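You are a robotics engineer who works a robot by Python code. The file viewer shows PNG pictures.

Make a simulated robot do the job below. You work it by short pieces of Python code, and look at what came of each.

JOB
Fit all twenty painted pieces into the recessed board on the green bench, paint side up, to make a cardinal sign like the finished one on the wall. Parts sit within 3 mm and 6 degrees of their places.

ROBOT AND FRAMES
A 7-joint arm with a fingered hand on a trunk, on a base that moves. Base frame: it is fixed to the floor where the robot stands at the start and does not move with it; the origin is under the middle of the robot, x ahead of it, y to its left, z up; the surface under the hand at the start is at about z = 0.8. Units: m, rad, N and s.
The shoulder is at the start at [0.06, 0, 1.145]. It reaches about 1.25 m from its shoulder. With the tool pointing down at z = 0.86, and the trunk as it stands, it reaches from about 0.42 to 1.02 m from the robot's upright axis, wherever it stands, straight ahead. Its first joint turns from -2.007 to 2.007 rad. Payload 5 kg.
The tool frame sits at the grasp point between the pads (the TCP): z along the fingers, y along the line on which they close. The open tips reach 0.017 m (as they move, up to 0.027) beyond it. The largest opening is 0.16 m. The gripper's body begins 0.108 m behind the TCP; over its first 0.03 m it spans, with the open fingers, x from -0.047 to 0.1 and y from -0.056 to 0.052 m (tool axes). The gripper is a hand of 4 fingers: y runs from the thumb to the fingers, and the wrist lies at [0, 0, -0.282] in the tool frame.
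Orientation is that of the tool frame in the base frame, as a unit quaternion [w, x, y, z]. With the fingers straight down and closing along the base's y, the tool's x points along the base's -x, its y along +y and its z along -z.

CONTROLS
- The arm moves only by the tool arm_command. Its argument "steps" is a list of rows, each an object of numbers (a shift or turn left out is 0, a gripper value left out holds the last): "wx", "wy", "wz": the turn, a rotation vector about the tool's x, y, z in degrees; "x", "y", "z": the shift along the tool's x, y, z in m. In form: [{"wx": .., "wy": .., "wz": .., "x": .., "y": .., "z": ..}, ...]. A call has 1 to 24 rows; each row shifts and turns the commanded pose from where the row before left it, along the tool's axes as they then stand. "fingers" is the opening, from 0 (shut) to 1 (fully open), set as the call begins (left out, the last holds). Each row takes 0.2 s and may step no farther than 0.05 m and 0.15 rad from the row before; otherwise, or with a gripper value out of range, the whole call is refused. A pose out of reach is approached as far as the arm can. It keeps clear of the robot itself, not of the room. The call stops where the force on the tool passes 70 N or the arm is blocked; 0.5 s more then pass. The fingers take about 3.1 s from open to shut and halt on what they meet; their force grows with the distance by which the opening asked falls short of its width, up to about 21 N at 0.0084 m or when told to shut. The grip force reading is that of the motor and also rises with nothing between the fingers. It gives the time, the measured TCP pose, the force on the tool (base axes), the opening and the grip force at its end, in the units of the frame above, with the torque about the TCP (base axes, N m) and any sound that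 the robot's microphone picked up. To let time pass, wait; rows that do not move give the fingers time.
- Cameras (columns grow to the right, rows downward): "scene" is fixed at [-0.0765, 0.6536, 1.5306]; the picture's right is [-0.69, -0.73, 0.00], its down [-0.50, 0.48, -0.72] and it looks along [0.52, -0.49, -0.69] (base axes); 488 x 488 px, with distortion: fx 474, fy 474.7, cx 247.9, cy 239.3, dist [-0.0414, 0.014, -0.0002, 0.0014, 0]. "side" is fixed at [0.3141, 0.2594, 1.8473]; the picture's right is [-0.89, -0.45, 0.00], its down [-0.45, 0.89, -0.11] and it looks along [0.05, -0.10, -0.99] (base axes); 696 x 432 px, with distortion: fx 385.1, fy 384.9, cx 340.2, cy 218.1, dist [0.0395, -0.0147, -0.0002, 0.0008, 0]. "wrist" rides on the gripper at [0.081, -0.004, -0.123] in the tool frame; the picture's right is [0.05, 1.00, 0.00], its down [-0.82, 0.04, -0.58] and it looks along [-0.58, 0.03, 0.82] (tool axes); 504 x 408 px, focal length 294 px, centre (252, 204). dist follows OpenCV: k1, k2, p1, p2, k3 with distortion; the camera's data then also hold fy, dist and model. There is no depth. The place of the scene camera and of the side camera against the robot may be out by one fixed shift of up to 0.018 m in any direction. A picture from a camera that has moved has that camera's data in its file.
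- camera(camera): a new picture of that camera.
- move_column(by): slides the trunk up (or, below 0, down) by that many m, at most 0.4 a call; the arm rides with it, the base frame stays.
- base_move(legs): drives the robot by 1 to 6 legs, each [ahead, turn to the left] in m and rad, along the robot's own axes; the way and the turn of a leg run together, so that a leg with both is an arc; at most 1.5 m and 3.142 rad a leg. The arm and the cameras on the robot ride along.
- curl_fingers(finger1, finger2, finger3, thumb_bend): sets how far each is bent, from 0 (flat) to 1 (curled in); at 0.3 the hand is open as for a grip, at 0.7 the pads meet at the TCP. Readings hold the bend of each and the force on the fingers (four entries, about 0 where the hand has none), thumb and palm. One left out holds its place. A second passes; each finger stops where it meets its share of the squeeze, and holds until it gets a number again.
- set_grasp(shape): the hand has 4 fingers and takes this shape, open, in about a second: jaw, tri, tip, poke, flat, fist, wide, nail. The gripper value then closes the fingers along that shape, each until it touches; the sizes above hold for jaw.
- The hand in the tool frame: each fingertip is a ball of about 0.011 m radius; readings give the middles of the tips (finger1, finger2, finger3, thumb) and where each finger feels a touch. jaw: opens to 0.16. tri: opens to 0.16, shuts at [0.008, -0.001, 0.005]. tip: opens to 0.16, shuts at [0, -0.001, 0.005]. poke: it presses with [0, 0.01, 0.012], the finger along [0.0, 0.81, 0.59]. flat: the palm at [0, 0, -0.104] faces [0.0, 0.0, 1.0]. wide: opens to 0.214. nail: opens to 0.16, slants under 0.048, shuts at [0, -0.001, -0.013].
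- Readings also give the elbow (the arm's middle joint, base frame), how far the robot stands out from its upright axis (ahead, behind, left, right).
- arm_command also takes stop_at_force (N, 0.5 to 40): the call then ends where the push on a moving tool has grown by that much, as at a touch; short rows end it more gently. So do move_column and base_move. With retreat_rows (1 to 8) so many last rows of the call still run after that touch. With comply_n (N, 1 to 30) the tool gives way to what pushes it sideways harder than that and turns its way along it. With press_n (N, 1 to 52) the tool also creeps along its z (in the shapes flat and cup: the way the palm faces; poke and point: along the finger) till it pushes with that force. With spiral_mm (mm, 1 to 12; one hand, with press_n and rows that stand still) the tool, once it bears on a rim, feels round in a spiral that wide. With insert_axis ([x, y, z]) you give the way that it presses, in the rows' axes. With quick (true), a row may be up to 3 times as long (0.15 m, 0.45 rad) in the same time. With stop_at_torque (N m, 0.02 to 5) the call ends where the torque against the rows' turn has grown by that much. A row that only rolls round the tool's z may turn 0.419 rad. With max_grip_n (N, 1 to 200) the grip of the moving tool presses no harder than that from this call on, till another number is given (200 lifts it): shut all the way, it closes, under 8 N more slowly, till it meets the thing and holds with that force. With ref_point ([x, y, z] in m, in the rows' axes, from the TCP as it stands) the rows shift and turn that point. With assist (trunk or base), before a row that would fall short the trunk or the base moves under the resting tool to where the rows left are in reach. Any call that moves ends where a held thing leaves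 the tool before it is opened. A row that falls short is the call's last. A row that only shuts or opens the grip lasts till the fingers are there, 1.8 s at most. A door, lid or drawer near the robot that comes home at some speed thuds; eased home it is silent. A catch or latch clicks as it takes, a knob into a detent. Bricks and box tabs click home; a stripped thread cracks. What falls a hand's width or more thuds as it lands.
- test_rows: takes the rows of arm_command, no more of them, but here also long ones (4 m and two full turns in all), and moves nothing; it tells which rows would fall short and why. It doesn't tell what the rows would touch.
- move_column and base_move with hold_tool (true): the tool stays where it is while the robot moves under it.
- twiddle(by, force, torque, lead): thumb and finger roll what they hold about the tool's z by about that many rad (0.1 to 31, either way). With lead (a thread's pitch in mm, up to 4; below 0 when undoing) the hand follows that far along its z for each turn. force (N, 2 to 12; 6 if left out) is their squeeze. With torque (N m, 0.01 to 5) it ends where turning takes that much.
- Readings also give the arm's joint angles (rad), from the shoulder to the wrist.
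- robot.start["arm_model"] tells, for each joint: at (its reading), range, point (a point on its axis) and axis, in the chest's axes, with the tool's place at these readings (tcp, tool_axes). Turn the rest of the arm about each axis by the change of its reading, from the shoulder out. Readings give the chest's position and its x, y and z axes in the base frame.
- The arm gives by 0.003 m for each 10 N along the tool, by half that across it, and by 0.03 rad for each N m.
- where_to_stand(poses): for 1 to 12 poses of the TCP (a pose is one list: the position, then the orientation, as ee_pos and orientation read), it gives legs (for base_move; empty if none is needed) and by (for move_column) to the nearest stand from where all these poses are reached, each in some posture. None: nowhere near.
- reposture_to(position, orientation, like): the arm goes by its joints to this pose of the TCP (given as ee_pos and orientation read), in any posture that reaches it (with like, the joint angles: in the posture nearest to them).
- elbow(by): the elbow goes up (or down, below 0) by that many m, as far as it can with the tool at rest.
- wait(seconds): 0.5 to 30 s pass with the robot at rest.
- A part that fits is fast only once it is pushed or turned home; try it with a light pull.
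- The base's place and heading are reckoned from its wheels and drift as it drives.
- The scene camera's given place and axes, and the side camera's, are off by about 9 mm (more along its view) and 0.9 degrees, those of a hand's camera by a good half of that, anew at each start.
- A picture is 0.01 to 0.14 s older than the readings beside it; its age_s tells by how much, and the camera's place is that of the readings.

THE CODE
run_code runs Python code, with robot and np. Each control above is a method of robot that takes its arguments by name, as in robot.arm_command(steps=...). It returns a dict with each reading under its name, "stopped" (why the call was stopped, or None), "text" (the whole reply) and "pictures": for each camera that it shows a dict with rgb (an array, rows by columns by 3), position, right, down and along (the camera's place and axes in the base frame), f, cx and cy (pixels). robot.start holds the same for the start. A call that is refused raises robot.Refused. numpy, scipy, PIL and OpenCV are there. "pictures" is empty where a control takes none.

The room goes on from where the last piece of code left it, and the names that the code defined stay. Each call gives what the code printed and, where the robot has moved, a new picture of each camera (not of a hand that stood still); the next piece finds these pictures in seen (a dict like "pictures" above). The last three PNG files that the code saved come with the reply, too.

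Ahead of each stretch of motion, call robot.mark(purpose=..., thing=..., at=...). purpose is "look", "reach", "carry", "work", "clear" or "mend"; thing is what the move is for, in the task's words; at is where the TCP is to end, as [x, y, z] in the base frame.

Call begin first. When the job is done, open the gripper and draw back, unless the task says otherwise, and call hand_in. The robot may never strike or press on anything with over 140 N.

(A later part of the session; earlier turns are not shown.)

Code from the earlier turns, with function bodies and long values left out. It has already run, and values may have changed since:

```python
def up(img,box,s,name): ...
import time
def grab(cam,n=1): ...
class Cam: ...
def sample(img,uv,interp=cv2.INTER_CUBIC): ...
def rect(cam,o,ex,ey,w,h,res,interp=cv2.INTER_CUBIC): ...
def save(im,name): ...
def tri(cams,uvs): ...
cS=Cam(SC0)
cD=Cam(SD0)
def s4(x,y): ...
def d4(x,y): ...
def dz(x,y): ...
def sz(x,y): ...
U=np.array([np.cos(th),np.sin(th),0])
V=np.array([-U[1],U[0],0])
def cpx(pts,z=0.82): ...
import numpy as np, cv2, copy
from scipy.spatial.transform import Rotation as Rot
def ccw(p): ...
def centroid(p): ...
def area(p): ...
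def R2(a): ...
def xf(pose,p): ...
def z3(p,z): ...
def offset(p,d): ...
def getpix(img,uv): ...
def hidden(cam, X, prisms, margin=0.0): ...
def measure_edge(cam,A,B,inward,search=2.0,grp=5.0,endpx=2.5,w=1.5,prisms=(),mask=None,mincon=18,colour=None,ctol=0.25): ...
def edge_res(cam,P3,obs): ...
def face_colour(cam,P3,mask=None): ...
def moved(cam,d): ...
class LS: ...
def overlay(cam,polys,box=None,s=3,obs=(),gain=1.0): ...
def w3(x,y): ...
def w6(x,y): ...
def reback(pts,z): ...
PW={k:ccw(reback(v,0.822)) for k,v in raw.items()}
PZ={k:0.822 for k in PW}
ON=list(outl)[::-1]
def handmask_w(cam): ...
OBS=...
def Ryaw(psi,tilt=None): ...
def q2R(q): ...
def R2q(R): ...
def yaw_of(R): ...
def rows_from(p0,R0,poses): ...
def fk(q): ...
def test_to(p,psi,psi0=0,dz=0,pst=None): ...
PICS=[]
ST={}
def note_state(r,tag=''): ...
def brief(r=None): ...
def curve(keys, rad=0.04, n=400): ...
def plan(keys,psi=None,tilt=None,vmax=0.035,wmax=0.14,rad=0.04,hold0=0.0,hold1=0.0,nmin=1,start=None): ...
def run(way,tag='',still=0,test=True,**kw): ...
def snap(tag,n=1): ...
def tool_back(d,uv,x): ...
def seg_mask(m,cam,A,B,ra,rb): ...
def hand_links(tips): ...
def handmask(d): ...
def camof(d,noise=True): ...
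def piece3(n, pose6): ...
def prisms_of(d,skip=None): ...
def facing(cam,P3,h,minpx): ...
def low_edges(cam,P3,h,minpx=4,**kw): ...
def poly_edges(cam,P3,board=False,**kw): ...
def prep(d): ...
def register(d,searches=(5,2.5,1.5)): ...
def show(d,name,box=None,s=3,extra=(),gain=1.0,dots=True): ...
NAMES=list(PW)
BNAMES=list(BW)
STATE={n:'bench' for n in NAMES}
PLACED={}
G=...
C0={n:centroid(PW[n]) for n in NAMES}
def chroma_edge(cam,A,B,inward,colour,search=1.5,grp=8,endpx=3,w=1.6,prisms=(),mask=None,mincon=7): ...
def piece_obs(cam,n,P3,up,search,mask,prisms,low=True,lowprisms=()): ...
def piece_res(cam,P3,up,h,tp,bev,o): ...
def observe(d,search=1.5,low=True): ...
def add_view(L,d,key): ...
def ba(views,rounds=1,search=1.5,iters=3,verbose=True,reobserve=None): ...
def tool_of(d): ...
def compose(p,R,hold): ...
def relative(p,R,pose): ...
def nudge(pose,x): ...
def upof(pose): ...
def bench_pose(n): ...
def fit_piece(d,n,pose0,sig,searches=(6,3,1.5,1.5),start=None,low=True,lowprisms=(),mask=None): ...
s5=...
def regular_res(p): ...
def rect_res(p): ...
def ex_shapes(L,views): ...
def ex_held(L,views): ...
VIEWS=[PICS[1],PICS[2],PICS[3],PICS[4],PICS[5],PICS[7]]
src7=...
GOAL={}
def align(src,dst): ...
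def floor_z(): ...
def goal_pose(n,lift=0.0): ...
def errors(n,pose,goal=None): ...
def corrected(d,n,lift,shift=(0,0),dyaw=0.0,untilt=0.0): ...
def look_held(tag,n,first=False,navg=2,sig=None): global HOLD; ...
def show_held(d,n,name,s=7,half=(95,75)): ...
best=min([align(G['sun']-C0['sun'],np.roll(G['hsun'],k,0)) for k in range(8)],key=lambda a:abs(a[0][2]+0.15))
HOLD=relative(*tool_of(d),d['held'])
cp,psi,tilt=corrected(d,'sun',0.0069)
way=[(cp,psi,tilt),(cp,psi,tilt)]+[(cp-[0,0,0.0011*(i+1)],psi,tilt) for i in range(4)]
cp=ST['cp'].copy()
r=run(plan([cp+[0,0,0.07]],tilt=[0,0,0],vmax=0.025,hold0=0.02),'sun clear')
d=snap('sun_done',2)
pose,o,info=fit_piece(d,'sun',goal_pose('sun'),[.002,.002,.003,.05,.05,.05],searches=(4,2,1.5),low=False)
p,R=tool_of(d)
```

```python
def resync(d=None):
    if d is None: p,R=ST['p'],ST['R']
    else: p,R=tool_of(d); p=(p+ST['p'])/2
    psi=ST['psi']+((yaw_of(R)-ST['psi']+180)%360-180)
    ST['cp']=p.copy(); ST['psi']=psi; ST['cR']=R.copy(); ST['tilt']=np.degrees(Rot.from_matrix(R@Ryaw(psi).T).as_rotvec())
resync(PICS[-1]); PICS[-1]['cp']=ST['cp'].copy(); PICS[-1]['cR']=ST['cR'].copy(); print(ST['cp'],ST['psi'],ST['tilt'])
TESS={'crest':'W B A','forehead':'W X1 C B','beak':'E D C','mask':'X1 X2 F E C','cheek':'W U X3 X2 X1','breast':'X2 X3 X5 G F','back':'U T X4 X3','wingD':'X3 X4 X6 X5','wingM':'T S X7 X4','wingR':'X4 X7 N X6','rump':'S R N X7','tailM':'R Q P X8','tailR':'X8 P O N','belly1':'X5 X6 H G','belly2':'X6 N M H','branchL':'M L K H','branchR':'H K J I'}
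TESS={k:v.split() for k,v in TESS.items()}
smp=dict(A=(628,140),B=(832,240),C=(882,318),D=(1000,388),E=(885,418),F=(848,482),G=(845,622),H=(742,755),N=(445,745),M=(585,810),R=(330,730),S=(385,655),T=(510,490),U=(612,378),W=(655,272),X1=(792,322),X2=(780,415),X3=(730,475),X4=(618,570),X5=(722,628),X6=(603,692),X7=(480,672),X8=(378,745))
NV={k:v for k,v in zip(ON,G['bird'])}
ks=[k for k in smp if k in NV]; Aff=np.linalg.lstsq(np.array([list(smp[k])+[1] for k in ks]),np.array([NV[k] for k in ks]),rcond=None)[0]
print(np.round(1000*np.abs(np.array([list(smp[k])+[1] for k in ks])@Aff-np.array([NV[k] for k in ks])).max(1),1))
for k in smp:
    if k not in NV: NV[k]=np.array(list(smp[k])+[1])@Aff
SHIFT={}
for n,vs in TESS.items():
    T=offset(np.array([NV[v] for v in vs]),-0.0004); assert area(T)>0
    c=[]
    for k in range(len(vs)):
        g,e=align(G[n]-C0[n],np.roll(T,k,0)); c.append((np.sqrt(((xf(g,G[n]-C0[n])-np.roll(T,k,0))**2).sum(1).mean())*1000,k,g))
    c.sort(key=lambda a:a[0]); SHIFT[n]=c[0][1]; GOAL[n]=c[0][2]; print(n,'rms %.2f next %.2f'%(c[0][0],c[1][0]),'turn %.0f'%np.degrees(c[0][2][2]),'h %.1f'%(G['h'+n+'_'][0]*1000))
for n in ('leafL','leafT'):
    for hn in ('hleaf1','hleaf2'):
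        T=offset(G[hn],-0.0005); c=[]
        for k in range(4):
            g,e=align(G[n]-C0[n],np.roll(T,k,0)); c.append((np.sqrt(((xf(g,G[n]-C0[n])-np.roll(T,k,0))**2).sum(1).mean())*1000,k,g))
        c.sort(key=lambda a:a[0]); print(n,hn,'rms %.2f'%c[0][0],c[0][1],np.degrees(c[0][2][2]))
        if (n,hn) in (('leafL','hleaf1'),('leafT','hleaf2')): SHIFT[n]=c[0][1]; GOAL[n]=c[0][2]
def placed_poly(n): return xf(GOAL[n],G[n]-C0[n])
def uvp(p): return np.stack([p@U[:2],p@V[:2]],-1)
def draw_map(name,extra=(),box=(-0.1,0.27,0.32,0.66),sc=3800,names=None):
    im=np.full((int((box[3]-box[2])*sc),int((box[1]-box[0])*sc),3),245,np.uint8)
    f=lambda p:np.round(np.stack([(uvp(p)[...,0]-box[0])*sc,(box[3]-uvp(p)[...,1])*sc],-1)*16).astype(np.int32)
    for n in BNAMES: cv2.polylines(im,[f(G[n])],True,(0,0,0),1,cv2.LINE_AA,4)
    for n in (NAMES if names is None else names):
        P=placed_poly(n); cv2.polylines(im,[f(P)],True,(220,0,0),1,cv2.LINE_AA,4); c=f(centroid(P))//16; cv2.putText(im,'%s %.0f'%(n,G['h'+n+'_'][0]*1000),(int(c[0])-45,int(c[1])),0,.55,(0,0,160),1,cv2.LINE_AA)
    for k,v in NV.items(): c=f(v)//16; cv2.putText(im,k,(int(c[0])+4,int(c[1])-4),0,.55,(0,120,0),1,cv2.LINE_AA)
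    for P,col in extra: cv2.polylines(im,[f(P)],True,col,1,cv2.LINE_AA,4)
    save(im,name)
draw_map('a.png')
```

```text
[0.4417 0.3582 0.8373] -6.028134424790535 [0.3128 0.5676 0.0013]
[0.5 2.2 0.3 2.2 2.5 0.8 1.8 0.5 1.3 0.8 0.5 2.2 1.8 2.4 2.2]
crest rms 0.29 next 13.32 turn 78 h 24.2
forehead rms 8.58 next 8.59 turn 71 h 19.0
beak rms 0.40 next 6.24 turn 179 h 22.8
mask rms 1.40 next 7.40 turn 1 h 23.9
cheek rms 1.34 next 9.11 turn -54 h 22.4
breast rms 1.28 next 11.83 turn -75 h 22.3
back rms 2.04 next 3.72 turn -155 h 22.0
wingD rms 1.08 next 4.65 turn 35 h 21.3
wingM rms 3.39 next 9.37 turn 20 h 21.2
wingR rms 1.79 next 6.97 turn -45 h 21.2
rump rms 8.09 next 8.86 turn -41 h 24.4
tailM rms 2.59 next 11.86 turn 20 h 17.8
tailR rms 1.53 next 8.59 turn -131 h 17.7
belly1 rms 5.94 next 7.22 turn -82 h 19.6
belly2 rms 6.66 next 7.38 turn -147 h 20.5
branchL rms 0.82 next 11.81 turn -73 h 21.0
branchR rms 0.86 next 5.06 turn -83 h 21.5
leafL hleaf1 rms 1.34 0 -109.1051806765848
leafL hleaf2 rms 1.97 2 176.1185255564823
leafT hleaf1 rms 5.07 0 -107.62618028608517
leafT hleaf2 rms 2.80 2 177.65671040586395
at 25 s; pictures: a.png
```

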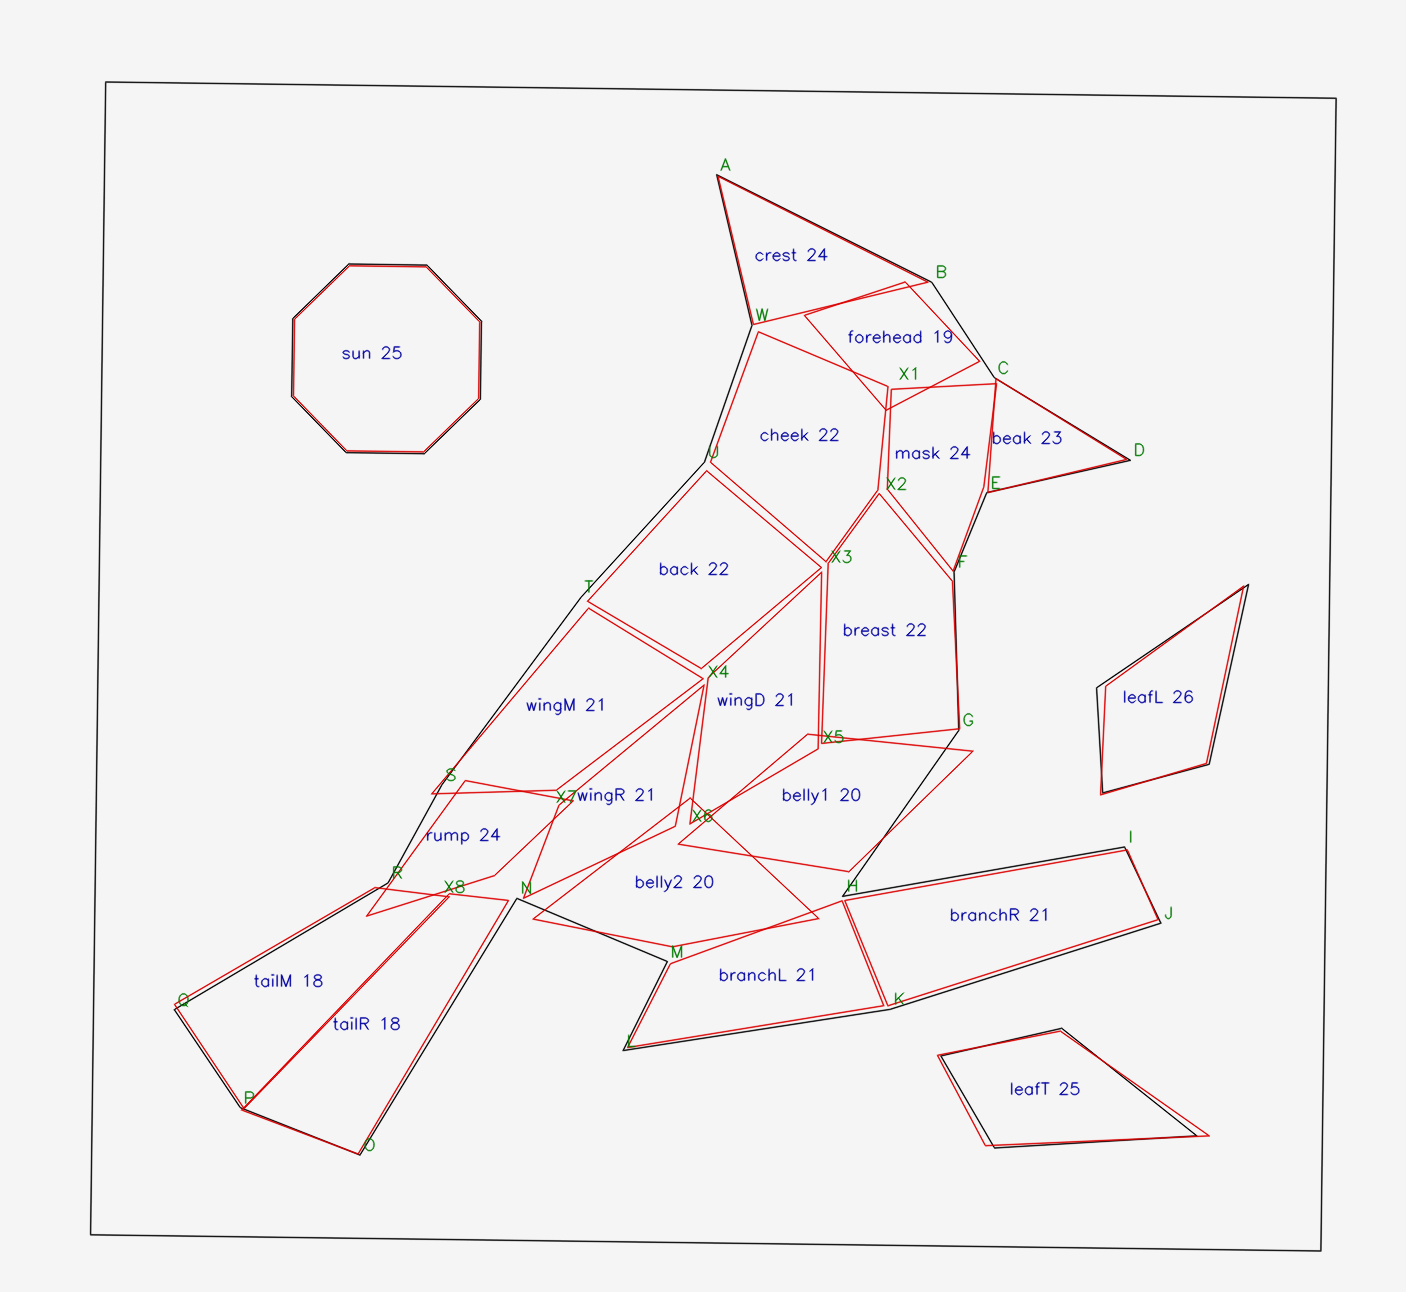

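```python
def swap(a,b):
    for D in [G,C0,PW,PZ]+[d['obs'] for d in PICS if 'obs' in d]:
        va,vb=D.pop(a,None),D.pop(b,None)
        if va is not None: D[b]=va
        if vb is not None: D[a]=vb
    G['h'+a+'_'],G['h'+b+'_']=G['h'+b+'_'],G['h'+a+'_']
    for k in 'SDW':
        va,vb=OBS.pop((k,a),None),OBS.pop((k,b),None)
        if va is not None: OBS[k,b]=va
        if vb is not None: OBS[k,a]=vb
swap('forehead','rump'); swap('belly1','belly2')
for n in ('forehead','rump','belly1','belly2'):
    vs=TESS[n]; T=offset(np.array([NV[v] for v in vs]),-0.0004); c=[]
    for k in range(len(vs)):
        g,e=align(G[n]-C0[n],np.roll(T,k,0)); c.append((np.sqrt(((xf(g,G[n]-C0[n])-np.roll(T,k,0))**2).sum(1).mean())*1000,k,g))
    c.sort(key=lambda a:a[0]); SHIFT[n]=c[0][1]; GOAL[n]=c[0][2]; print(n,'rms %.2f next %.2f'%(c[0][0],c[1][0]),'turn %.0f'%np.degrees(c[0][2][2]))
src8=r'''
HOLE={'leafL':'hleaf1','leafT':'hleaf2','sun':'hsun'}
def line_res(P,T,gap):
    # both ends of each edge of P, inside the matching edge of T by gap
    e=np.roll(T,-1,0)-T; e=e/np.linalg.norm(e,axis=1)[:,None]; nin=np.c_[-e[:,1],e[:,0]]
    return np.r_[((P-T)*nin).sum(1)-gap,((np.roll(P,-1,0)-T)*nin).sum(1)-gap]
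TSIG=[0.00008]
def ex_tess(L,views):
    for n,vs in TESS.items():
        vv=list(np.roll(vs,SHIFT[n])); keys=['nv'+v for v in vv]
        L.add([n,'g'+n+'_','gp']+keys,lambda p,g,gp,*vv,n=n:line_res(xf(g,p-C0[n]),np.array(vv),gp[0])/TSIG[0],False,tag=('tess',n))
    L.add(['bird','gb']+['nv'+v for v in ON],lambda p,gb,*vv:line_res(np.array(vv),p,gb[0])/TSIG[0],False,tag=('tess','bird'))
    def col(a,b,c):
        e=(b-a)/np.linalg.norm(b-a); return np.array([e[0]*(c-a)[1]-e[1]*(c-a)[0]])/0.00005
    L.add(['nvR','nvN','nvX8'],col,False)
    for n,hn in HOLE.items():
        L.add([n,'g'+n+'_',hn,'gp','gb'],lambda p,g,h,gp,gb,n=n:line_res(xf(g,p-C0[n]),np.roll(h,SHIFT[n],0),gp[0]+gb[0])/TSIG[0],False,tag=('tess',n))
    L.prior('gp',[.0003],[.0005]); L.prior('gb',[.0002],[.0005])
def sync_goals():
    for n in NAMES: GOAL[n]=G['g'+n+'_']
    for k in NV: NV[k]=G['nv'+k]
'''
open('lib8.py','w').write(src8); exec(src8)
SHIFT['sun']=int(np.argmin([np.abs(xf(GOAL['sun'],G['sun']-C0['sun'])-np.roll(G['hsun'],k,0)).max() for k in range(8)]))
for n in NAMES: G['g'+n+'_']=np.array(GOAL[n])
for k in NV: G['nv'+k]=np.array(NV[k])
G['gp']=np.array([.0003]); G['gb']=np.array([.0002])
import pickle
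G_free=copy.deepcopy(G)
EXTRA=[ex_shapes,ex_held,ex_tess]
VIEWS+= [PICS[8],PICS[-1]]; print([d['tag'] for d in VIEWS])
t0=time.time(); L=ba(VIEWS,rounds=2,search=2.5,iters=4,verbose=False); L=ba(VIEWS,rounds=1); sync_goals(); print(time.time()-t0)
print('gaps',G['gp'],L.sig('gp'),G['gb'],L.sig('gb'))
for keys,fn,rob,t in L.terms:
    if t is not None and t[0]=='tess':
        n=t[1]; print(n,'res %.2f'%np.abs(fn(*[L.p[k] for k in keys])).max(),'shape change mm %.1f'%(np.abs(G[n]-G_free[n]).max()*1000),('h %.1f'%(G['h'+n+'_'][0]*1000)) if n in NAMES else '')
draw_map('a.png')
```

```text
forehead rms 1.80 next 9.88 turn -82
rump rms 1.17 next 2.32 turn 112
belly1 rms 1.09 next 11.80 turn 52
belly2 rms 2.15 next 2.48 turn 80
['start2', 'sun_pre', 'sun_touch', 'sun_grip', 'sun_mid', 'sun_hover2', 'sun_near', 'sun_done']
he [-0.0016  0.0016  0.0015  0.0031  0.0038 -0.0025] [0.0013 0.001  0.0009 0.001  0.0012 0.0014]
zt [0.8009] zb [0.8176] dep [0.0073] tp [0.0043] bias [-0.0879]
start2 [-0.2  0.3 -0.2  1.   2.6 -0.2] 125 0.27
sun_pre [ 0.1 -0.  -0.2  0.8  1.4 -1.2] 223 0.35
sun_touch [-0.5 -0.6  0.9 -0.2  0.7  0.9] 161 0.27
sun_grip [ 0.6 -0.1  0.6 -1.4  0.6  0.8] 125 0.2
sun_mid [ 0.4 -0.9 -0.2 -0.9  0.8  0.1] 164 0.3
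sun_hover2 [-1.  -0.5 -1.  -0.3 -2.8  0.1] 129 0.28
sun_near [ 1.4  0.8  0.1 -0.3 -0.8 -1.3] 137 0.23
sun_done [-0.9  1.  -0.   1.6 -2.1  0.4] 149 0.3
37.15855145454407
gaps [0.0007] [0.0001] [-0.0001] [0.0001]
crest res 0.18 shape change mm 1.4 h 24.3
forehead res 0.02 shape change mm 3.4 h 24.4
beak res 0.02 shape change mm 2.2 h 22.7
mask res 0.04 shape change mm 2.8 h 23.4
cheek res 0.32 shape change mm 0.9 h 22.4
breast res 0.23 shape change mm 1.6 h 22.2
back res 0.21 shape change mm 0.7 h 21.9
wingD res 0.30 shape change mm 0.5 h 21.3
wingM res 0.14 shape change mm 4.1 h 21.1
wingR res 0.05 shape change mm 2.0 h 21.1
rump res 0.04 shape change mm 0.9 h 18.9
tailM res 0.14 shape change mm 4.5 h 17.9
tailR res 0.09 shape change mm 0.3 h 17.7
belly1 res 0.02 shape change mm 1.8 h 20.5
belly2 res 0.11 shape change mm 1.4 h 19.5
branchL res 0.06 shape change mm 2.5 h 20.9
branchR res 0.12 shape change mm 2.7 h 21.3
bird res 0.33 shape change mm 2.5 
leafL res 0.05 shape change mm 3.4 h 25.9
leafT res 0.17 shape change mm 4.7 h 25.0
sun res 0.24 shape change mm 0.7 h 24.8
at 25 s; pictures: a.png
```

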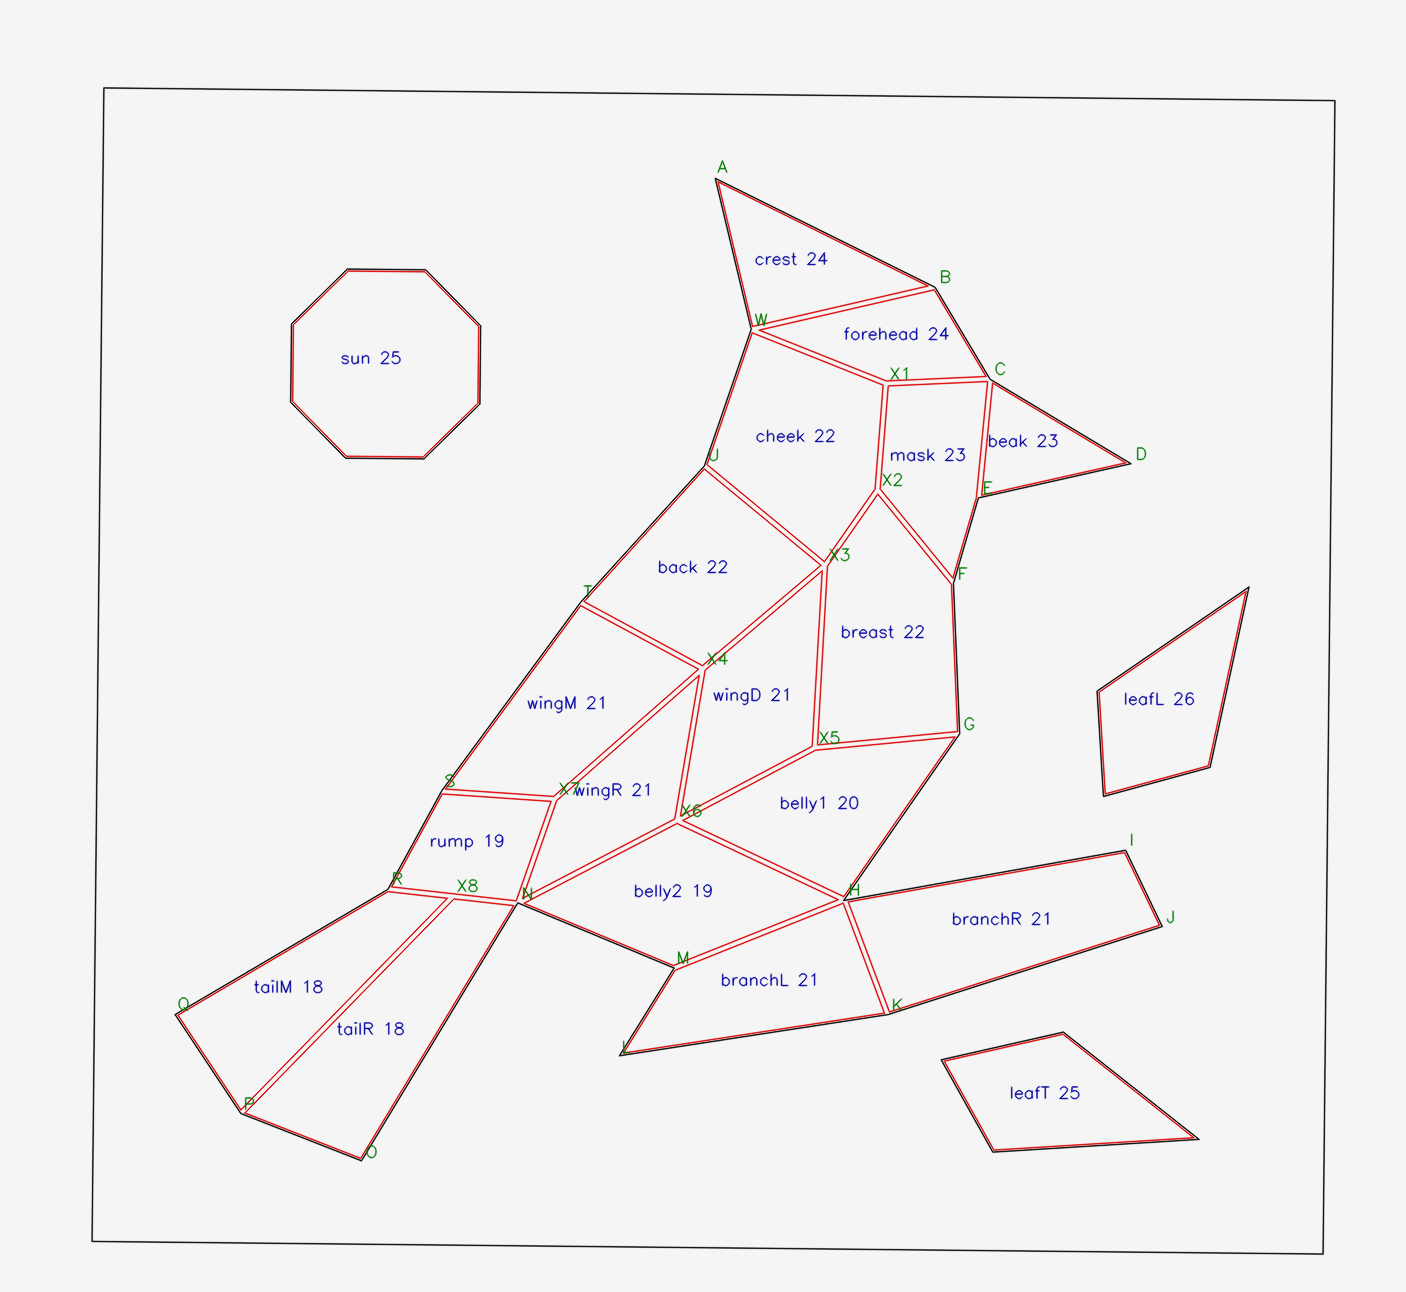

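```python
def tool_back(d,uv,x):
    c=camof(d); p,R=tool_of(d); o=R.T@(c.pos-p); r=R.T@c.ray(np.array(uv,float)); return o+r*(x-o[0])/r[0]
for d,a,b in ((PICS[1],(1358,600),(115,530)),(PICS[2],(1155,572),(355,543)),(PICS[-1],(1137,571),(393,544)),(PICS[6],(1100,567),(430,543))):
    print(d['w'],d['tips'][1],d['tips'][3],'DIP',tool_back(d,w3(*a),.0115),'tIP',tool_back(d,w3(*b),.0135))
d=PICS[-1]; cam=camof(d); p,R=tool_of(d)
im=overlay(cam,[],(60,130,440,290),4,gain=2.0)
for i,rr in ((1,.011),(3,.011),(3,.013)):
    m=np.zeros((408*4,504*4),np.uint8); c4=copy.copy(cam); c4.fx*=4;c4.cx=cam.cx*4+1.5;c4.cy=cam.cy*4+1.5
    X=p+R@d['tips'][i]; seg_mask(m,c4,X,X,rr,rr); e=cv2.morphologyEx(m,cv2.MORPH_GRADIENT,np.ones((2,2),np.uint8))[130*4:290*4,60*4:440*4]>0; im[e]=(0,255,0)
save(im,'a.png')
```

```text
0.1598 [-0.0001  0.0903  0.007 ] [ 0.0001 -0.0944  0.0044] DIP [ 0.0115  0.0864 -0.0156] tIP [ 0.0135 -0.0905 -0.0159]
0.0669 [-0.0003  0.0423  0.0069] [ 0.0002 -0.0477  0.0045] DIP [ 0.0115  0.0581 -0.0104] tIP [ 0.0135 -0.0577 -0.0163]
0.0575 [-0.0008  0.039   0.0061] [ 0.     -0.0409  0.0038] DIP [ 0.0115  0.0554 -0.0104] tIP [ 0.0135 -0.0526 -0.0161]
0.0458 [0.0001 0.0317 0.0064] [ 0.0003 -0.0346  0.0042] DIP [ 0.0115  0.05   -0.0098] tIP [ 0.0135 -0.0477 -0.0153]
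at 25 s; pictures: a.png
```

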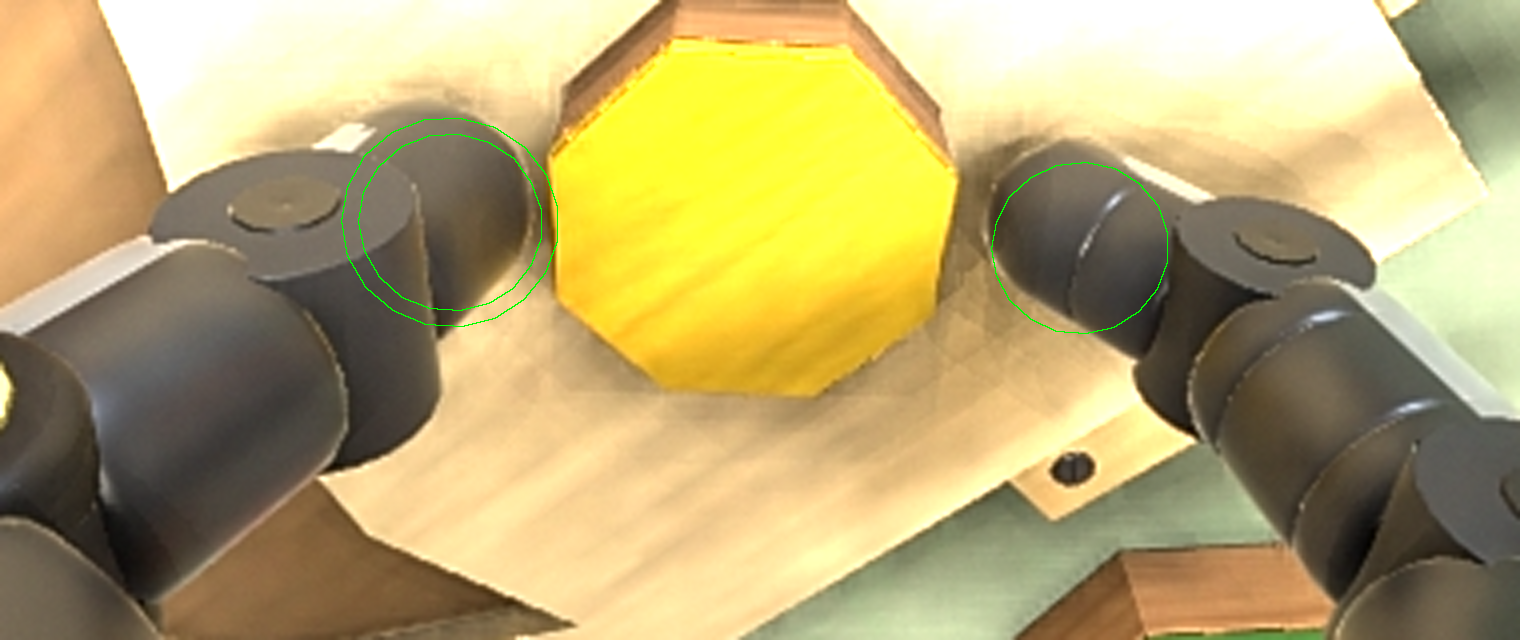

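```python
src9=r'''
def pdist(P,X):
    """signed distance of points X (...,2) to the convex polygon P, and the nearest points"""
    A=P; E=np.roll(P,-1,0)-P; D=X[...,None,:]-A; t=np.clip((D*E).sum(-1)/(E*E).sum(-1),0,1); Q=A+t[...,None]*E
    dd=np.linalg.norm(X[...,None,:]-Q,axis=-1); j=dd.argmin(-1); dmin=np.take_along_axis(dd,j[...,None],-1)[...,0]
    ins=((E[:,0]*D[...,1]-E[:,1]*D[...,0])>0).all(-1)
    return np.where(ins,-dmin,dmin),np.take_along_axis(Q,j[...,None,None],-2)[...,0,:]
RB=0.0105
def sweep(P,phi,s):
    """balls close along direction phi on the line offset s. arrays. returns ball places along the line, contact points, angles"""
    dv=np.stack([np.cos(phi),np.sin(phi)],-1); nv=np.stack([-np.sin(phi),np.cos(phi)],-1); out=[]
    for sg in (1,-1):
        t=np.full(phi.shape,0.08*sg)
        for it in range(25):
            X=nv*s[...,None]+dv*t[...,None]; dd,Q=pdist(P,X); t=t-sg*(dd-RB)
        X=nv*s[...,None]+dv*t[...,None]; dd,Q=pdist(P,X); ok=(np.abs(dd-RB)<2e-5)
        isv=np.linalg.norm(Q[...,None,:]-P,axis=-1).min(-1)
        out.append((t,Q,(X-Q)/RB,ok,isv))
    (t1,c1,n1,o1,v1),(t2,c2,n2,o2,v2)=out
    l=c1-c2; ln=np.linalg.norm(l,axis=-1); l=l/(ln[...,None]+1e-9)
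    a1=np.degrees(np.arccos(np.clip((n1*l).sum(-1),-1,1))); a2=np.degrees(np.arccos(np.clip(-(n2*l).sum(-1),-1,1)))
    b1=np.degrees(np.arccos(np.clip((n1*dv).sum(-1),-1,1))); b2=np.degrees(np.arccos(np.clip(-(n2*dv).sum(-1),-1,1)))
    al=np.where(o1&o2&(t1>t2),np.maximum(np.maximum(a1,a2),np.maximum(b1,b2)),90); com=np.abs(c1[...,0]*l[...,1]-c1[...,1]*l[...,0])
    return dict(t1=t1,t2=t2,c1=c1,c2=c2,al=al,com=com,v1=v1,v2=v2)
def grip_height(n): return float(min(0.0078,G['h'+n+'_'][0]-0.014))
def finger_pts(w,idle_low=False):
    """points and radii of the hand in the tool frame at opening w (z down from the TCP)"""
    k=np.clip((0.067-w)/0.047,-0.5,1.3); f=np.array([0,w/2+0.010,0.0063]); t=np.array([0,-w/2-0.012,0.004])
    D=f+[0,0.016+0.0045*k,-0.017+0.004*k]; I=t+[0,-0.0105-0.0055*k,-0.0205+0.0035*k]
    Pp=np.array([0,0.068-0.006*k,-0.051]); M=np.array([0,-0.074+0.006*k,-0.055]); pts=[];rad=[]
    for A,B,ra,rb in ((f,D,.011,.012),(D,Pp,.012,.014),(t,I,.012,.0138),(I,M,.0138,.017)):
        for s in (0,.25,.5,.75,1): pts.append(A+s*(B-A)); rad.append(ra+s*(rb-ra))
    for x in (.03,-.03):
        tip=np.array([x,0.096,0.004]) if idle_low else np.array([x,0.124,-0.0145])
        for s in (0,.25,.5): pts.append(tip+s*(np.array([x,0.083,-0.062])-tip)); rad.append(.0115)
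    return np.array(pts),np.array(rad)
def prism_clear(W,rad,P,top):
    dd,_=pdist(P,W[...,:2]); return (np.hypot(np.maximum(dd,0),np.maximum(W[...,2]-top,0))+np.minimum(np.maximum(dd,W[...,2]-top),0)-rad)
def grasp_table(n,dphi=3,amax=32):
    P=G[n]-centroid(G[n]); phi,s=np.meshgrid(np.radians(np.arange(0,360,dphi)),np.arange(-0.016,0.0161,0.001),indexing='ij')
    g=sweep(P,phi,s); al=g['al']; rob=al.copy()
    for k in (1,2):
        for sg in (1,-1):
            sh=np.roll(al,sg*k,1); rob=np.maximum(rob,sh-(0 if k==1 else 5))
    rob[:,:2]=90; rob[:,-2:]=90; ok=(rob<amax)&(g['com']<0.0125)
    T={k:v[ok] for k,v in g.items()}; T['phi']=phi[ok]; T['s']=s[ok]; T['rob']=rob[ok]; T['w']=T['t1']-T['t2']-2*RB
    T['mid']=np.stack([-np.sin(T['phi']),np.cos(T['phi'])],-1)*T['s'][:,None]+np.stack([np.cos(T['phi']),np.sin(T['phi'])],-1)*((T['t1']+T['t2'])/2+0.001)[:,None]+centroid(G[n])-C0[n]
    T['psi']=np.degrees(T['phi'])-90
    return T
def hand_world(T,i,pose2,ztcp,extra,idle_low=False):
    pts,rad=finger_pts(T['w'][i]+extra,idle_low); R=Ryaw(T['psi'][i]+np.degrees(pose2[2])); c=xf(pose2,T['mid'][i])
    return pts@R.T+np.r_[c,ztcp],rad
def place_z(n): return max(G['zb'][0]+0.0003,floor_z()+grip_height(n))+0.018
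def add_clear(n,T):
    N=len(T['phi']); W=np.array([hand_world(T,i,GOAL[n],place_z(n),0.004)[0] for i in range(N)]); rad=finger_pts(0.03)[1]
    T['clr']={m:prism_clear(W,rad,placed_poly(m),floor_z()+G['h'+m+'_'][0]).min(1) for m in NAMES if m!=n}
    W=np.array([hand_world(T,i,GOAL[n],place_z(n),0.004,True)[0] for i in range(N)])[:,20:]
    T['idle']={m:prism_clear(W,rad[20:],placed_poly(m),floor_z()+G['h'+m+'_'][0]).min(1) for m in NAMES if m!=n}
    T['cost']=np.maximum(T['rob']-10,0)**2/60+(T['com']*1000/6)**2+3.0*((T['v1']<0.002)*1.+(T['v2']<0.002))+np.maximum(T['w']*1000-50,0)/15
'''
open('lib9.py','w').write(src9); exec(src9)
t0=time.time(); GT={}
for n in NAMES:
    if n=='sun': continue
    GT[n]=grasp_table(n); add_clear(n,GT[n])
print(time.time()-t0)
for n,T in GT.items():
    opts={}
    for i in np.argsort(T['cost']):
        b=frozenset(m for m in T['clr'] if T['clr'][m][i]<0.001)
        if 'sun' in b or any(k<=b for k in opts): continue
        opts[b]=i
    print(n,len(T['phi']))
    for b,i in opts.items():
        print('    cost %.1f a %.0f com %.0f w %.0f vert %d'%(T['cost'][i],T['rob'][i],T['com'][i]*1000,T['w'][i]*1000,(T['v1'][i]<.002)*1+(T['v2'][i]<.002)),sorted(b))
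```

```text
24.74168586730957
belly2 1264
    cost 0.0 a 10 com 0 w 35 vert 0 ['belly1', 'branchL', 'wingD']
    cost 0.0 a 8 com 0 w 34 vert 0 ['branchL', 'wingM', 'wingR']
    cost 0.6 a 15 com 3 w 35 vert 0 ['belly1', 'wingD']
    cost 5.6 a 24 com 9 w 36 vert 0 ['belly1', 'branchL']
    cost 14.3 a 29 com 1 w 82 vert 2 ['belly1', 'branchR', 'rump', 'tailM', 'tailR', 'wingR']
beak 760
    cost 3.0 a 23 com 0 w 18 vert 0 []
leafL 1074
    cost 0.0 a 10 com 0 w 31 vert 0 []
branchR 1086
    cost 0.0 a 7 com 0 w 26 vert 0 ['belly1', 'breast', 'leafT']
    cost 0.0 a 7 com 0 w 26 vert 0 ['leafT']
    cost 1.5 a 4 com 1 w 73 vert 0 ['branchL']
branchL 752
    cost 0.0 a 10 com 0 w 25 vert 0 ['belly1', 'belly2']
    cost 0.7 a 14 com 4 w 24 vert 0 ['belly2']
    cost 4.2 a 8 com 1 w 68 vert 1 ['branchR']
    cost 14.1 a 32 com 11 w 34 vert 1 ['belly1']
rump 1374
    cost 0.0 a 9 com 0 w 29 vert 0 ['belly2', 'wingR']
    cost 0.0 a 8 com 0 w 26 vert 0 ['tailM', 'tailR', 'wingM']
    cost 0.0 a 5 com 0 w 26 vert 0 ['tailR', 'wingM']
    cost 3.7 a 14 com 4 w 31 vert 1 ['belly2']
    cost 6.1 a 11 com 1 w 48 vert 2 ['tailM', 'wingM', 'wingR']
    cost 10.6 a 31 com 3 w 28 vert 1 ['tailR']
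wingR 714
    cost 0.0 a 7 com 0 w 22 vert 0 ['belly2', 'wingM']
    cost 4.9 a 20 com 10 w 18 vert 0 ['belly1', 'wingD', 'wingM']
    cost 7.9 a 10 com 3 w 75 vert 2 ['back', 'rump', 'tailR', 'wingD', 'wingM']
    cost 9.0 a 18 com 3 w 75 vert 2 ['back', 'belly2', 'rump', 'tailR', 'wingD']
leafT 1012
    cost 0.0 a 9 com 0 w 29 vert 0 ['branchR']
    cost 0.3 a 12 com 3 w 34 vert 0 []
breast 1206
    cost 0.0 a 8 com 0 w 34 vert 0 ['back', 'wingD']
    cost 2.4 a 17 com 7 w 36 vert 0 ['wingD']
    cost 4.0 a 10 com 0 w 64 vert 1 ['belly1', 'cheek', 'mask']
    cost 4.2 a 26 com 1 w 52 vert 0 ['back', 'belly1', 'cheek']
    cost 5.1 a 20 com 1 w 56 vert 1 ['back', 'cheek']
    cost 6.8 a 30 com 1 w 51 vert 0 ['beak', 'belly1', 'mask']
    cost 7.4 a 30 com 4 w 57 vert 0 ['belly1', 'cheek']
    cost 10.9 a 30 com 6 w 59 vert 1 ['cheek']
forehead 762
    cost 0.0 a 7 com 0 w 21 vert 0 ['breast', 'cheek', 'crest', 'mask']
    cost 0.0 a 7 com 0 w 21 vert 0 ['cheek', 'crest', 'mask']
    cost 1.1 a 13 com 6 w 22 vert 0 ['crest', 'mask']
    cost 2.3 a 21 com 4 w 25 vert 0 ['cheek', 'mask']
    cost 3.9 a 21 com 8 w 16 vert 0 ['cheek', 'crest']
    cost 4.7 a 27 com 0 w 27 vert 0 ['cheek']
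    cost 6.9 a 16 com 11 w 23 vert 1 ['mask']
crest 714
    cost 1.9 a 21 com 1 w 24 vert 0 ['cheek', 'forehead']
    cost 3.1 a 11 com 1 w 30 vert 1 ['cheek']
    cost 4.1 a 26 com 0 w 27 vert 0 []
mask 1058
    cost 0.0 a 5 com 0 w 26 vert 0 ['beak', 'cheek']
    cost 3.1 a 9 com 0 w 51 vert 1 ['breast', 'crest', 'forehead']
    cost 3.3 a 13 com 2 w 40 vert 1 ['back', 'breast', 'cheek', 'forehead', 'wingD']
    cost 3.4 a 14 com 2 w 41 vert 1 ['back', 'breast', 'cheek', 'wingD']
    cost 4.8 a 9 com 8 w 52 vert 1 ['breast', 'forehead']
    cost 5.3 a 23 com 10 w 26 vert 0 ['cheek']
belly1 930
    cost 0.2 a 14 com 0 w 33 vert 0 ['back', 'branchR', 'wingD', 'wingM', 'wingR']
    cost 0.2 a 14 com 0 w 33 vert 0 ['branchR', 'wingD']
    cost 0.6 a 16 com 0 w 35 vert 0 ['belly2', 'branchL', 'breast', 'wingD']
    cost 2.4 a 19 com 6 w 38 vert 0 ['belly2', 'branchL', 'branchR', 'breast']
    cost 3.9 a 24 com 5 w 38 vert 0 ['belly2', 'branchL', 'breast']
    cost 7.7 a 29 com 8 w 27 vert 0 ['belly2', 'branchL', 'wingD']
    cost 9.5 a 23 com 11 w 49 vert 1 ['belly2', 'branchR', 'wingM', 'wingR']
    cost 9.5 a 8 com 8 w 75 vert 2 ['belly2', 'breast', 'wingD', 'wingR']
    cost 9.5 a 8 com 8 w 75 vert 2 ['belly2', 'breast', 'wingR']
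    cost 9.6 a 25 com 10 w 49 vert 1 ['belly2', 'branchR', 'wingR']
    cost 9.7 a 14 com 8 w 75 vert 2 ['belly2', 'wingD', 'wingR']
    cost 11.0 a 20 com 8 w 75 vert 2 ['belly2', 'wingR']
    cost 12.3 a 31 com 9 w 40 vert 1 ['branchL', 'branchR', 'breast']
wingD 1138
    cost 0.0 a 8 com 0 w 32 vert 0 ['back', 'belly1', 'wingM']
    cost 0.0 a 9 com 0 w 32 vert 0 ['back', 'belly1']
    cost 0.0 a 8 com 0 w 30 vert 0 ['belly1', 'breast', 'wingM', 'wingR']
    cost 0.2 a 8 com 2 w 30 vert 0 ['back', 'breast', 'wingM', 'wingR']
    cost 0.2 a 13 com 1 w 30 vert 0 ['breast', 'wingM', 'wingR']
    cost 7.8 a 12 com 2 w 74 vert 2 ['belly1', 'belly2', 'breast', 'cheek', 'mask', 'wingR']
    cost 7.8 a 12 com 2 w 74 vert 2 ['back', 'belly2', 'breast', 'cheek', 'mask', 'wingR']
    cost 9.1 a 30 com 9 w 25 vert 0 ['belly1', 'wingM', 'wingR']
    cost 10.0 a 32 com 9 w 24 vert 0 ['back', 'breast', 'wingM']
    cost 12.3 a 26 com 2 w 74 vert 2 ['back', 'belly2', 'breast', 'cheek', 'wingR']
tailR 754
    cost 0.0 a 8 com 0 w 24 vert 0 ['tailM']
    cost 3.6 a 20 com 4 w 73 vert 0 ['rump', 'wingM']
    cost 3.6 a 20 com 4 w 73 vert 0 ['rump']
wingM 970
    cost 0.0 a 6 com 0 w 28 vert 0 ['belly1', 'belly2', 'wingD', 'wingR']
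    cost 0.2 a 13 com 1 w 50 vert 0 ['back', 'belly2', 'rump', 'wingR']
    cost 0.3 a 12 com 3 w 29 vert 0 ['belly1', 'wingD', 'wingR']
    cost 0.8 a 15 com 3 w 50 vert 0 ['back', 'rump', 'wingR']
    cost 1.0 a 11 com 6 w 27 vert 0 ['belly2', 'wingD', 'wingR']
    cost 1.3 a 11 com 7 w 27 vert 0 ['belly2', 'wingR']
    cost 2.1 a 17 com 7 w 30 vert 0 ['wingD', 'wingR']
    cost 4.7 a 24 com 7 w 53 vert 0 ['back', 'rump']
cheek 1710
    cost 0.0 a 8 com 0 w 42 vert 0 ['beak', 'mask']
    cost 0.0 a 11 com 0 w 42 vert 0 ['back', 'crest', 'forehead']
    cost 0.4 a 11 com 4 w 44 vert 0 ['breast', 'mask']
    cost 3.3 a 10 com 3 w 46 vert 1 ['back', 'forehead', 'mask']
    cost 7.5 a 14 com 4 w 63 vert 2 ['breast', 'crest', 'wingD']
    cost 7.8 a 25 com 12 w 42 vert 0 ['breast']
tailM 596
    cost 0.0 a 9 com 0 w 22 vert 0 ['tailR']
    cost 11.6 a 30 com 5 w 68 vert 1 ['rump', 'wingM']
    cost 11.6 a 30 com 5 w 68 vert 1 ['rump']
back 1588
    cost 0.0 a 9 com 0 w 43 vert 0 ['cheek', 'wingM', 'wingR']
    cost 0.0 a 9 com 0 w 37 vert 0 ['breast', 'wingD']
    cost 0.1 a 11 com 2 w 43 vert 0 ['cheek', 'wingM']
    cost 0.8 a 14 com 4 w 36 vert 0 ['wingD']
    cost 11.0 a 27 com 11 w 43 vert 1 ['breast', 'cheek', 'mask']
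    cost 11.3 a 28 com 10 w 44 vert 1 ['breast']
at 25 s; pictures: none, as the robot has not moved
```

```python
def add_zstop(n,T,margin=0.001):
    N=len(T['phi']); g=grip_height(n); rad=finger_pts(0.03)[1][:20]
    W=np.array([hand_world(T,i,GOAL[n],0.018+g,0.004)[0][:20] for i in range(N)])   # piece's bottom at 0
    T['zs']={}
    for m in NAMES:
        if m==n: continue
        dd=np.maximum(pdist(placed_poly(m),W[...,:2])[0]-margin,0)
        need=np.where(dd<rad,G['h'+m+'_'][0]+np.sqrt(np.maximum(rad**2-dd**2,0))-W[...,2],-1).max(1)
        if need.max()>0.003: T['zs'][m]=need
    T['z0']=max(0,G['dep'][0]+0.0003-g)
for n,T in GT.items(): add_zstop(n,T)
def zcost(z): return np.interp(z*1000,[0,4,6,7.3,9,13,20],[0,0.3,1.5,4,5,7,14])
from functools import lru_cache
@lru_cache(None)
def best(n,placed):
    T=GT[n]; z=np.full(len(T['phi']),T['z0'])
    for m in placed: z=np.maximum(z,T['zs'][m])
    c=T['cost']+zcost(z); i=int(np.argmin(c)); return float(c[i]),i,float(z[i])
core=[n for n in NAMES if n not in('sun','leafL','leafT')]
nb={n:sum(1<<j for j,m in enumerate(core) if m in GT[n]['zs']) for n in core}
@lru_cache(None)
def bestm(j,mask): 
    n=core[j]; return best(n,frozenset([m for k,m in enumerate(core) if mask>>k&1]+(['sun'] if 'sun' in GT[n]['zs'] else [])))
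def solve_order(done=()):
    Nn=len(core); m0=sum(1<<core.index(n) for n in done if n in core); F={m0:(0,None)}; layer=[m0]
    while layer:
        nxt={}
        for m in layer:
            c0=F[m][0]
            for j in range(Nn):
                if m>>j&1: continue
                c=c0+bestm(j,m&nb[core[j]])[0]; mm=m|1<<j
                if mm not in nxt or c<nxt[mm][0]: nxt[mm]=(c,j)
        F.update(nxt); layer=list(nxt)
    m=(1<<Nn)-1; order=[]; tot=F[m][0]
    while m!=m0: j=F[m][1]; m^=1<<j; order.append((core[j],)+bestm(j,m&nb[core[j]]))
    return order[::-1],tot
t0=time.time(); order,tot=solve_order(); print(time.time()-t0,tot)
ex=[]
for n,c,i,z in order:
    T=GT[n]; print(n,'cost %.1f a %.0f com %.0f w %.0f vert %d zstop %.1f'%(c,T['rob'][i],T['com'][i]*1000,T['w'][i]*1000,(T['v1'][i]<.002)*1+(T['v2'][i]<.002),z*1000))
    W,rad=hand_world(T,i,GOAL[n],0,0); an=np.linspace(0,6.28,24)
    for k,col in ((0,(0,0,255)),(10,(0,160,160))): ex.append((W[k,:2]+rad[k]*np.c_[np.cos(an),np.sin(an)],col))
    ex.append((W[[0,10],:2],(150,150,150)))
draw_map('a.png',ex)
```

```text
1.09291410446167 30.71987735072947
branchL cost 0.0 a 10 com 0 w 25 vert 0 zstop 0.7
tailM cost 0.3 a 9 com 0 w 22 vert 0 zstop 3.6
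tailR cost 3.9 a 20 com 4 w 73 vert 0 zstop 3.8
rump cost 0.2 a 9 com 0 w 29 vert 0 zstop 2.6
belly2 cost 0.8 a 15 com 3 w 35 vert 0 zstop 2.1
forehead cost 0.0 a 7 com 0 w 21 vert 0 zstop 0.0
belly1 cost 0.3 a 14 com 0 w 33 vert 0 zstop 1.1
wingD cost 0.2 a 8 com 2 w 30 vert 0 zstop 0.3
crest cost 3.1 a 11 com 1 w 30 vert 1 zstop 0.0
breast cost 5.1 a 20 com 1 w 56 vert 1 zstop 0.0
back cost 0.0 a 9 com 0 w 43 vert 0 zstop 0.0
cheek cost 0.0 a 8 com 0 w 42 vert 0 zstop 0.0
mask cost 6.8 a 5 com 0 w 26 vert 0 zstop 12.6
beak cost 3.0 a 23 com 0 w 18 vert 0 zstop 0.0
branchR cost 0.0 a 7 com 0 w 26 vert 0 zstop 0.2
wingM cost 0.5 a 11 com 3 w 28 vert 0 zstop 3.9
wingR cost 6.5 a 7 com 0 w 22 vert 0 zstop 12.0
at 25 s; pictures: a.png
```

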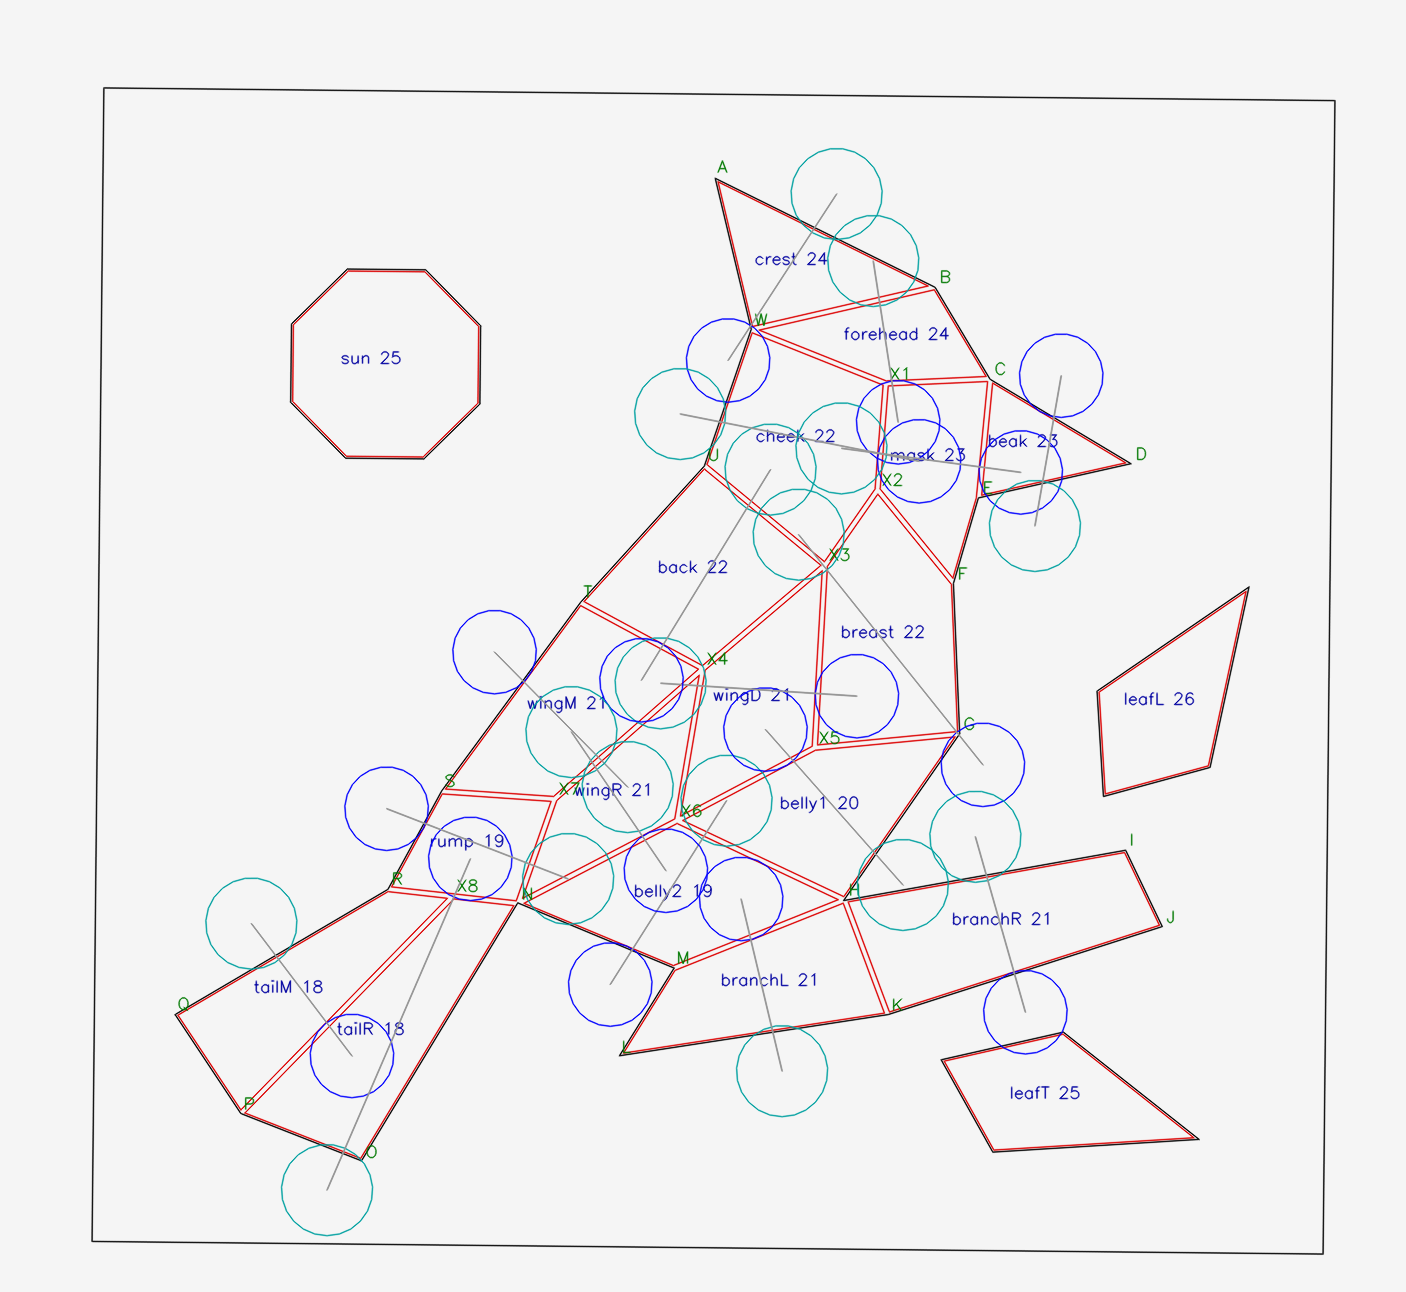

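```python
# wall foot from wrist pictures
wp=[camof(PICS[1]).back(w3(775,787),G['zt'][0]),camof(PICS[1]).back(w3(1190,582),G['zt'][0]),camof(PICS[6]).back(w3(1140,912),G['zt'][0]),camof(PICS[6]).back(w3(540,1215),G['zt'][0]),camof(PICS[5]).back(w3(1135,897),G['zt'][0])]
cSn,cDn=moved(cS,G['S']),moved(cD,G['D'])
wp+=[cSn.back(s4(25,1155),G['zt'][0]),cSn.back(s4(300,590),G['zt'][0])]
print([(round(p@U,3),round(p@V,4)) for p in wp])
for a,b in [(s5(385,120),dz(130,115)),(s5(240,1232),dz(679,1028)),(sz(456,272),dz(375,441)),(sz(342,1130),dz(680,965)),(sz(303,163),dz(278,622)),(sz(660,648),dz(596,326)),(sz(605,740),dz(600,478))]:
    X,e=tri([cSn,cDn],[a,b]); print(round(X@U,3),round(X@V,3),round(X[2],3),np.round(e[0],1))
print({n:np.round(uvp(centroid(G[n])),3).tolist() for n in NAMES}); print(uvp(G['mask']),uvp(G['outer']))
Xb=[tri([cSn,cDn],[a,b])[0] for a,b in [(s4(212,1296),np.array([272.,411.])),]]; print(Xb)
```

```text
[(np.float64(0.529), np.float64(0.7724)), (np.float64(0.282), np.float64(0.775)), (np.float64(0.026), np.float64(0.773)), (np.float64(0.351), np.float64(0.7798)), (np.float64(0.18), np.float64(0.7769)), (np.float64(-0.268), np.float64(0.7782)), (np.float64(0.039), np.float64(0.785))]
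Traceback (most recent call last):
  File "code30", line 7, in <module>
    for a,b in [(s5(385,120),dz(130,115)),(s5(240,1232),dz(679,1028)),(sz(456,272),dz(375,441)),(sz(342,1130),dz(680,965)),(sz(303,163),dz(278,622)),(sz(660,648),dz(596,326)),(sz(605,740),dz(600,478))]:
                 ~~^^^^^^^^^
TypeError: 'str' object is not callable
at 25 s; pictures: none, as the robot has not moved
```

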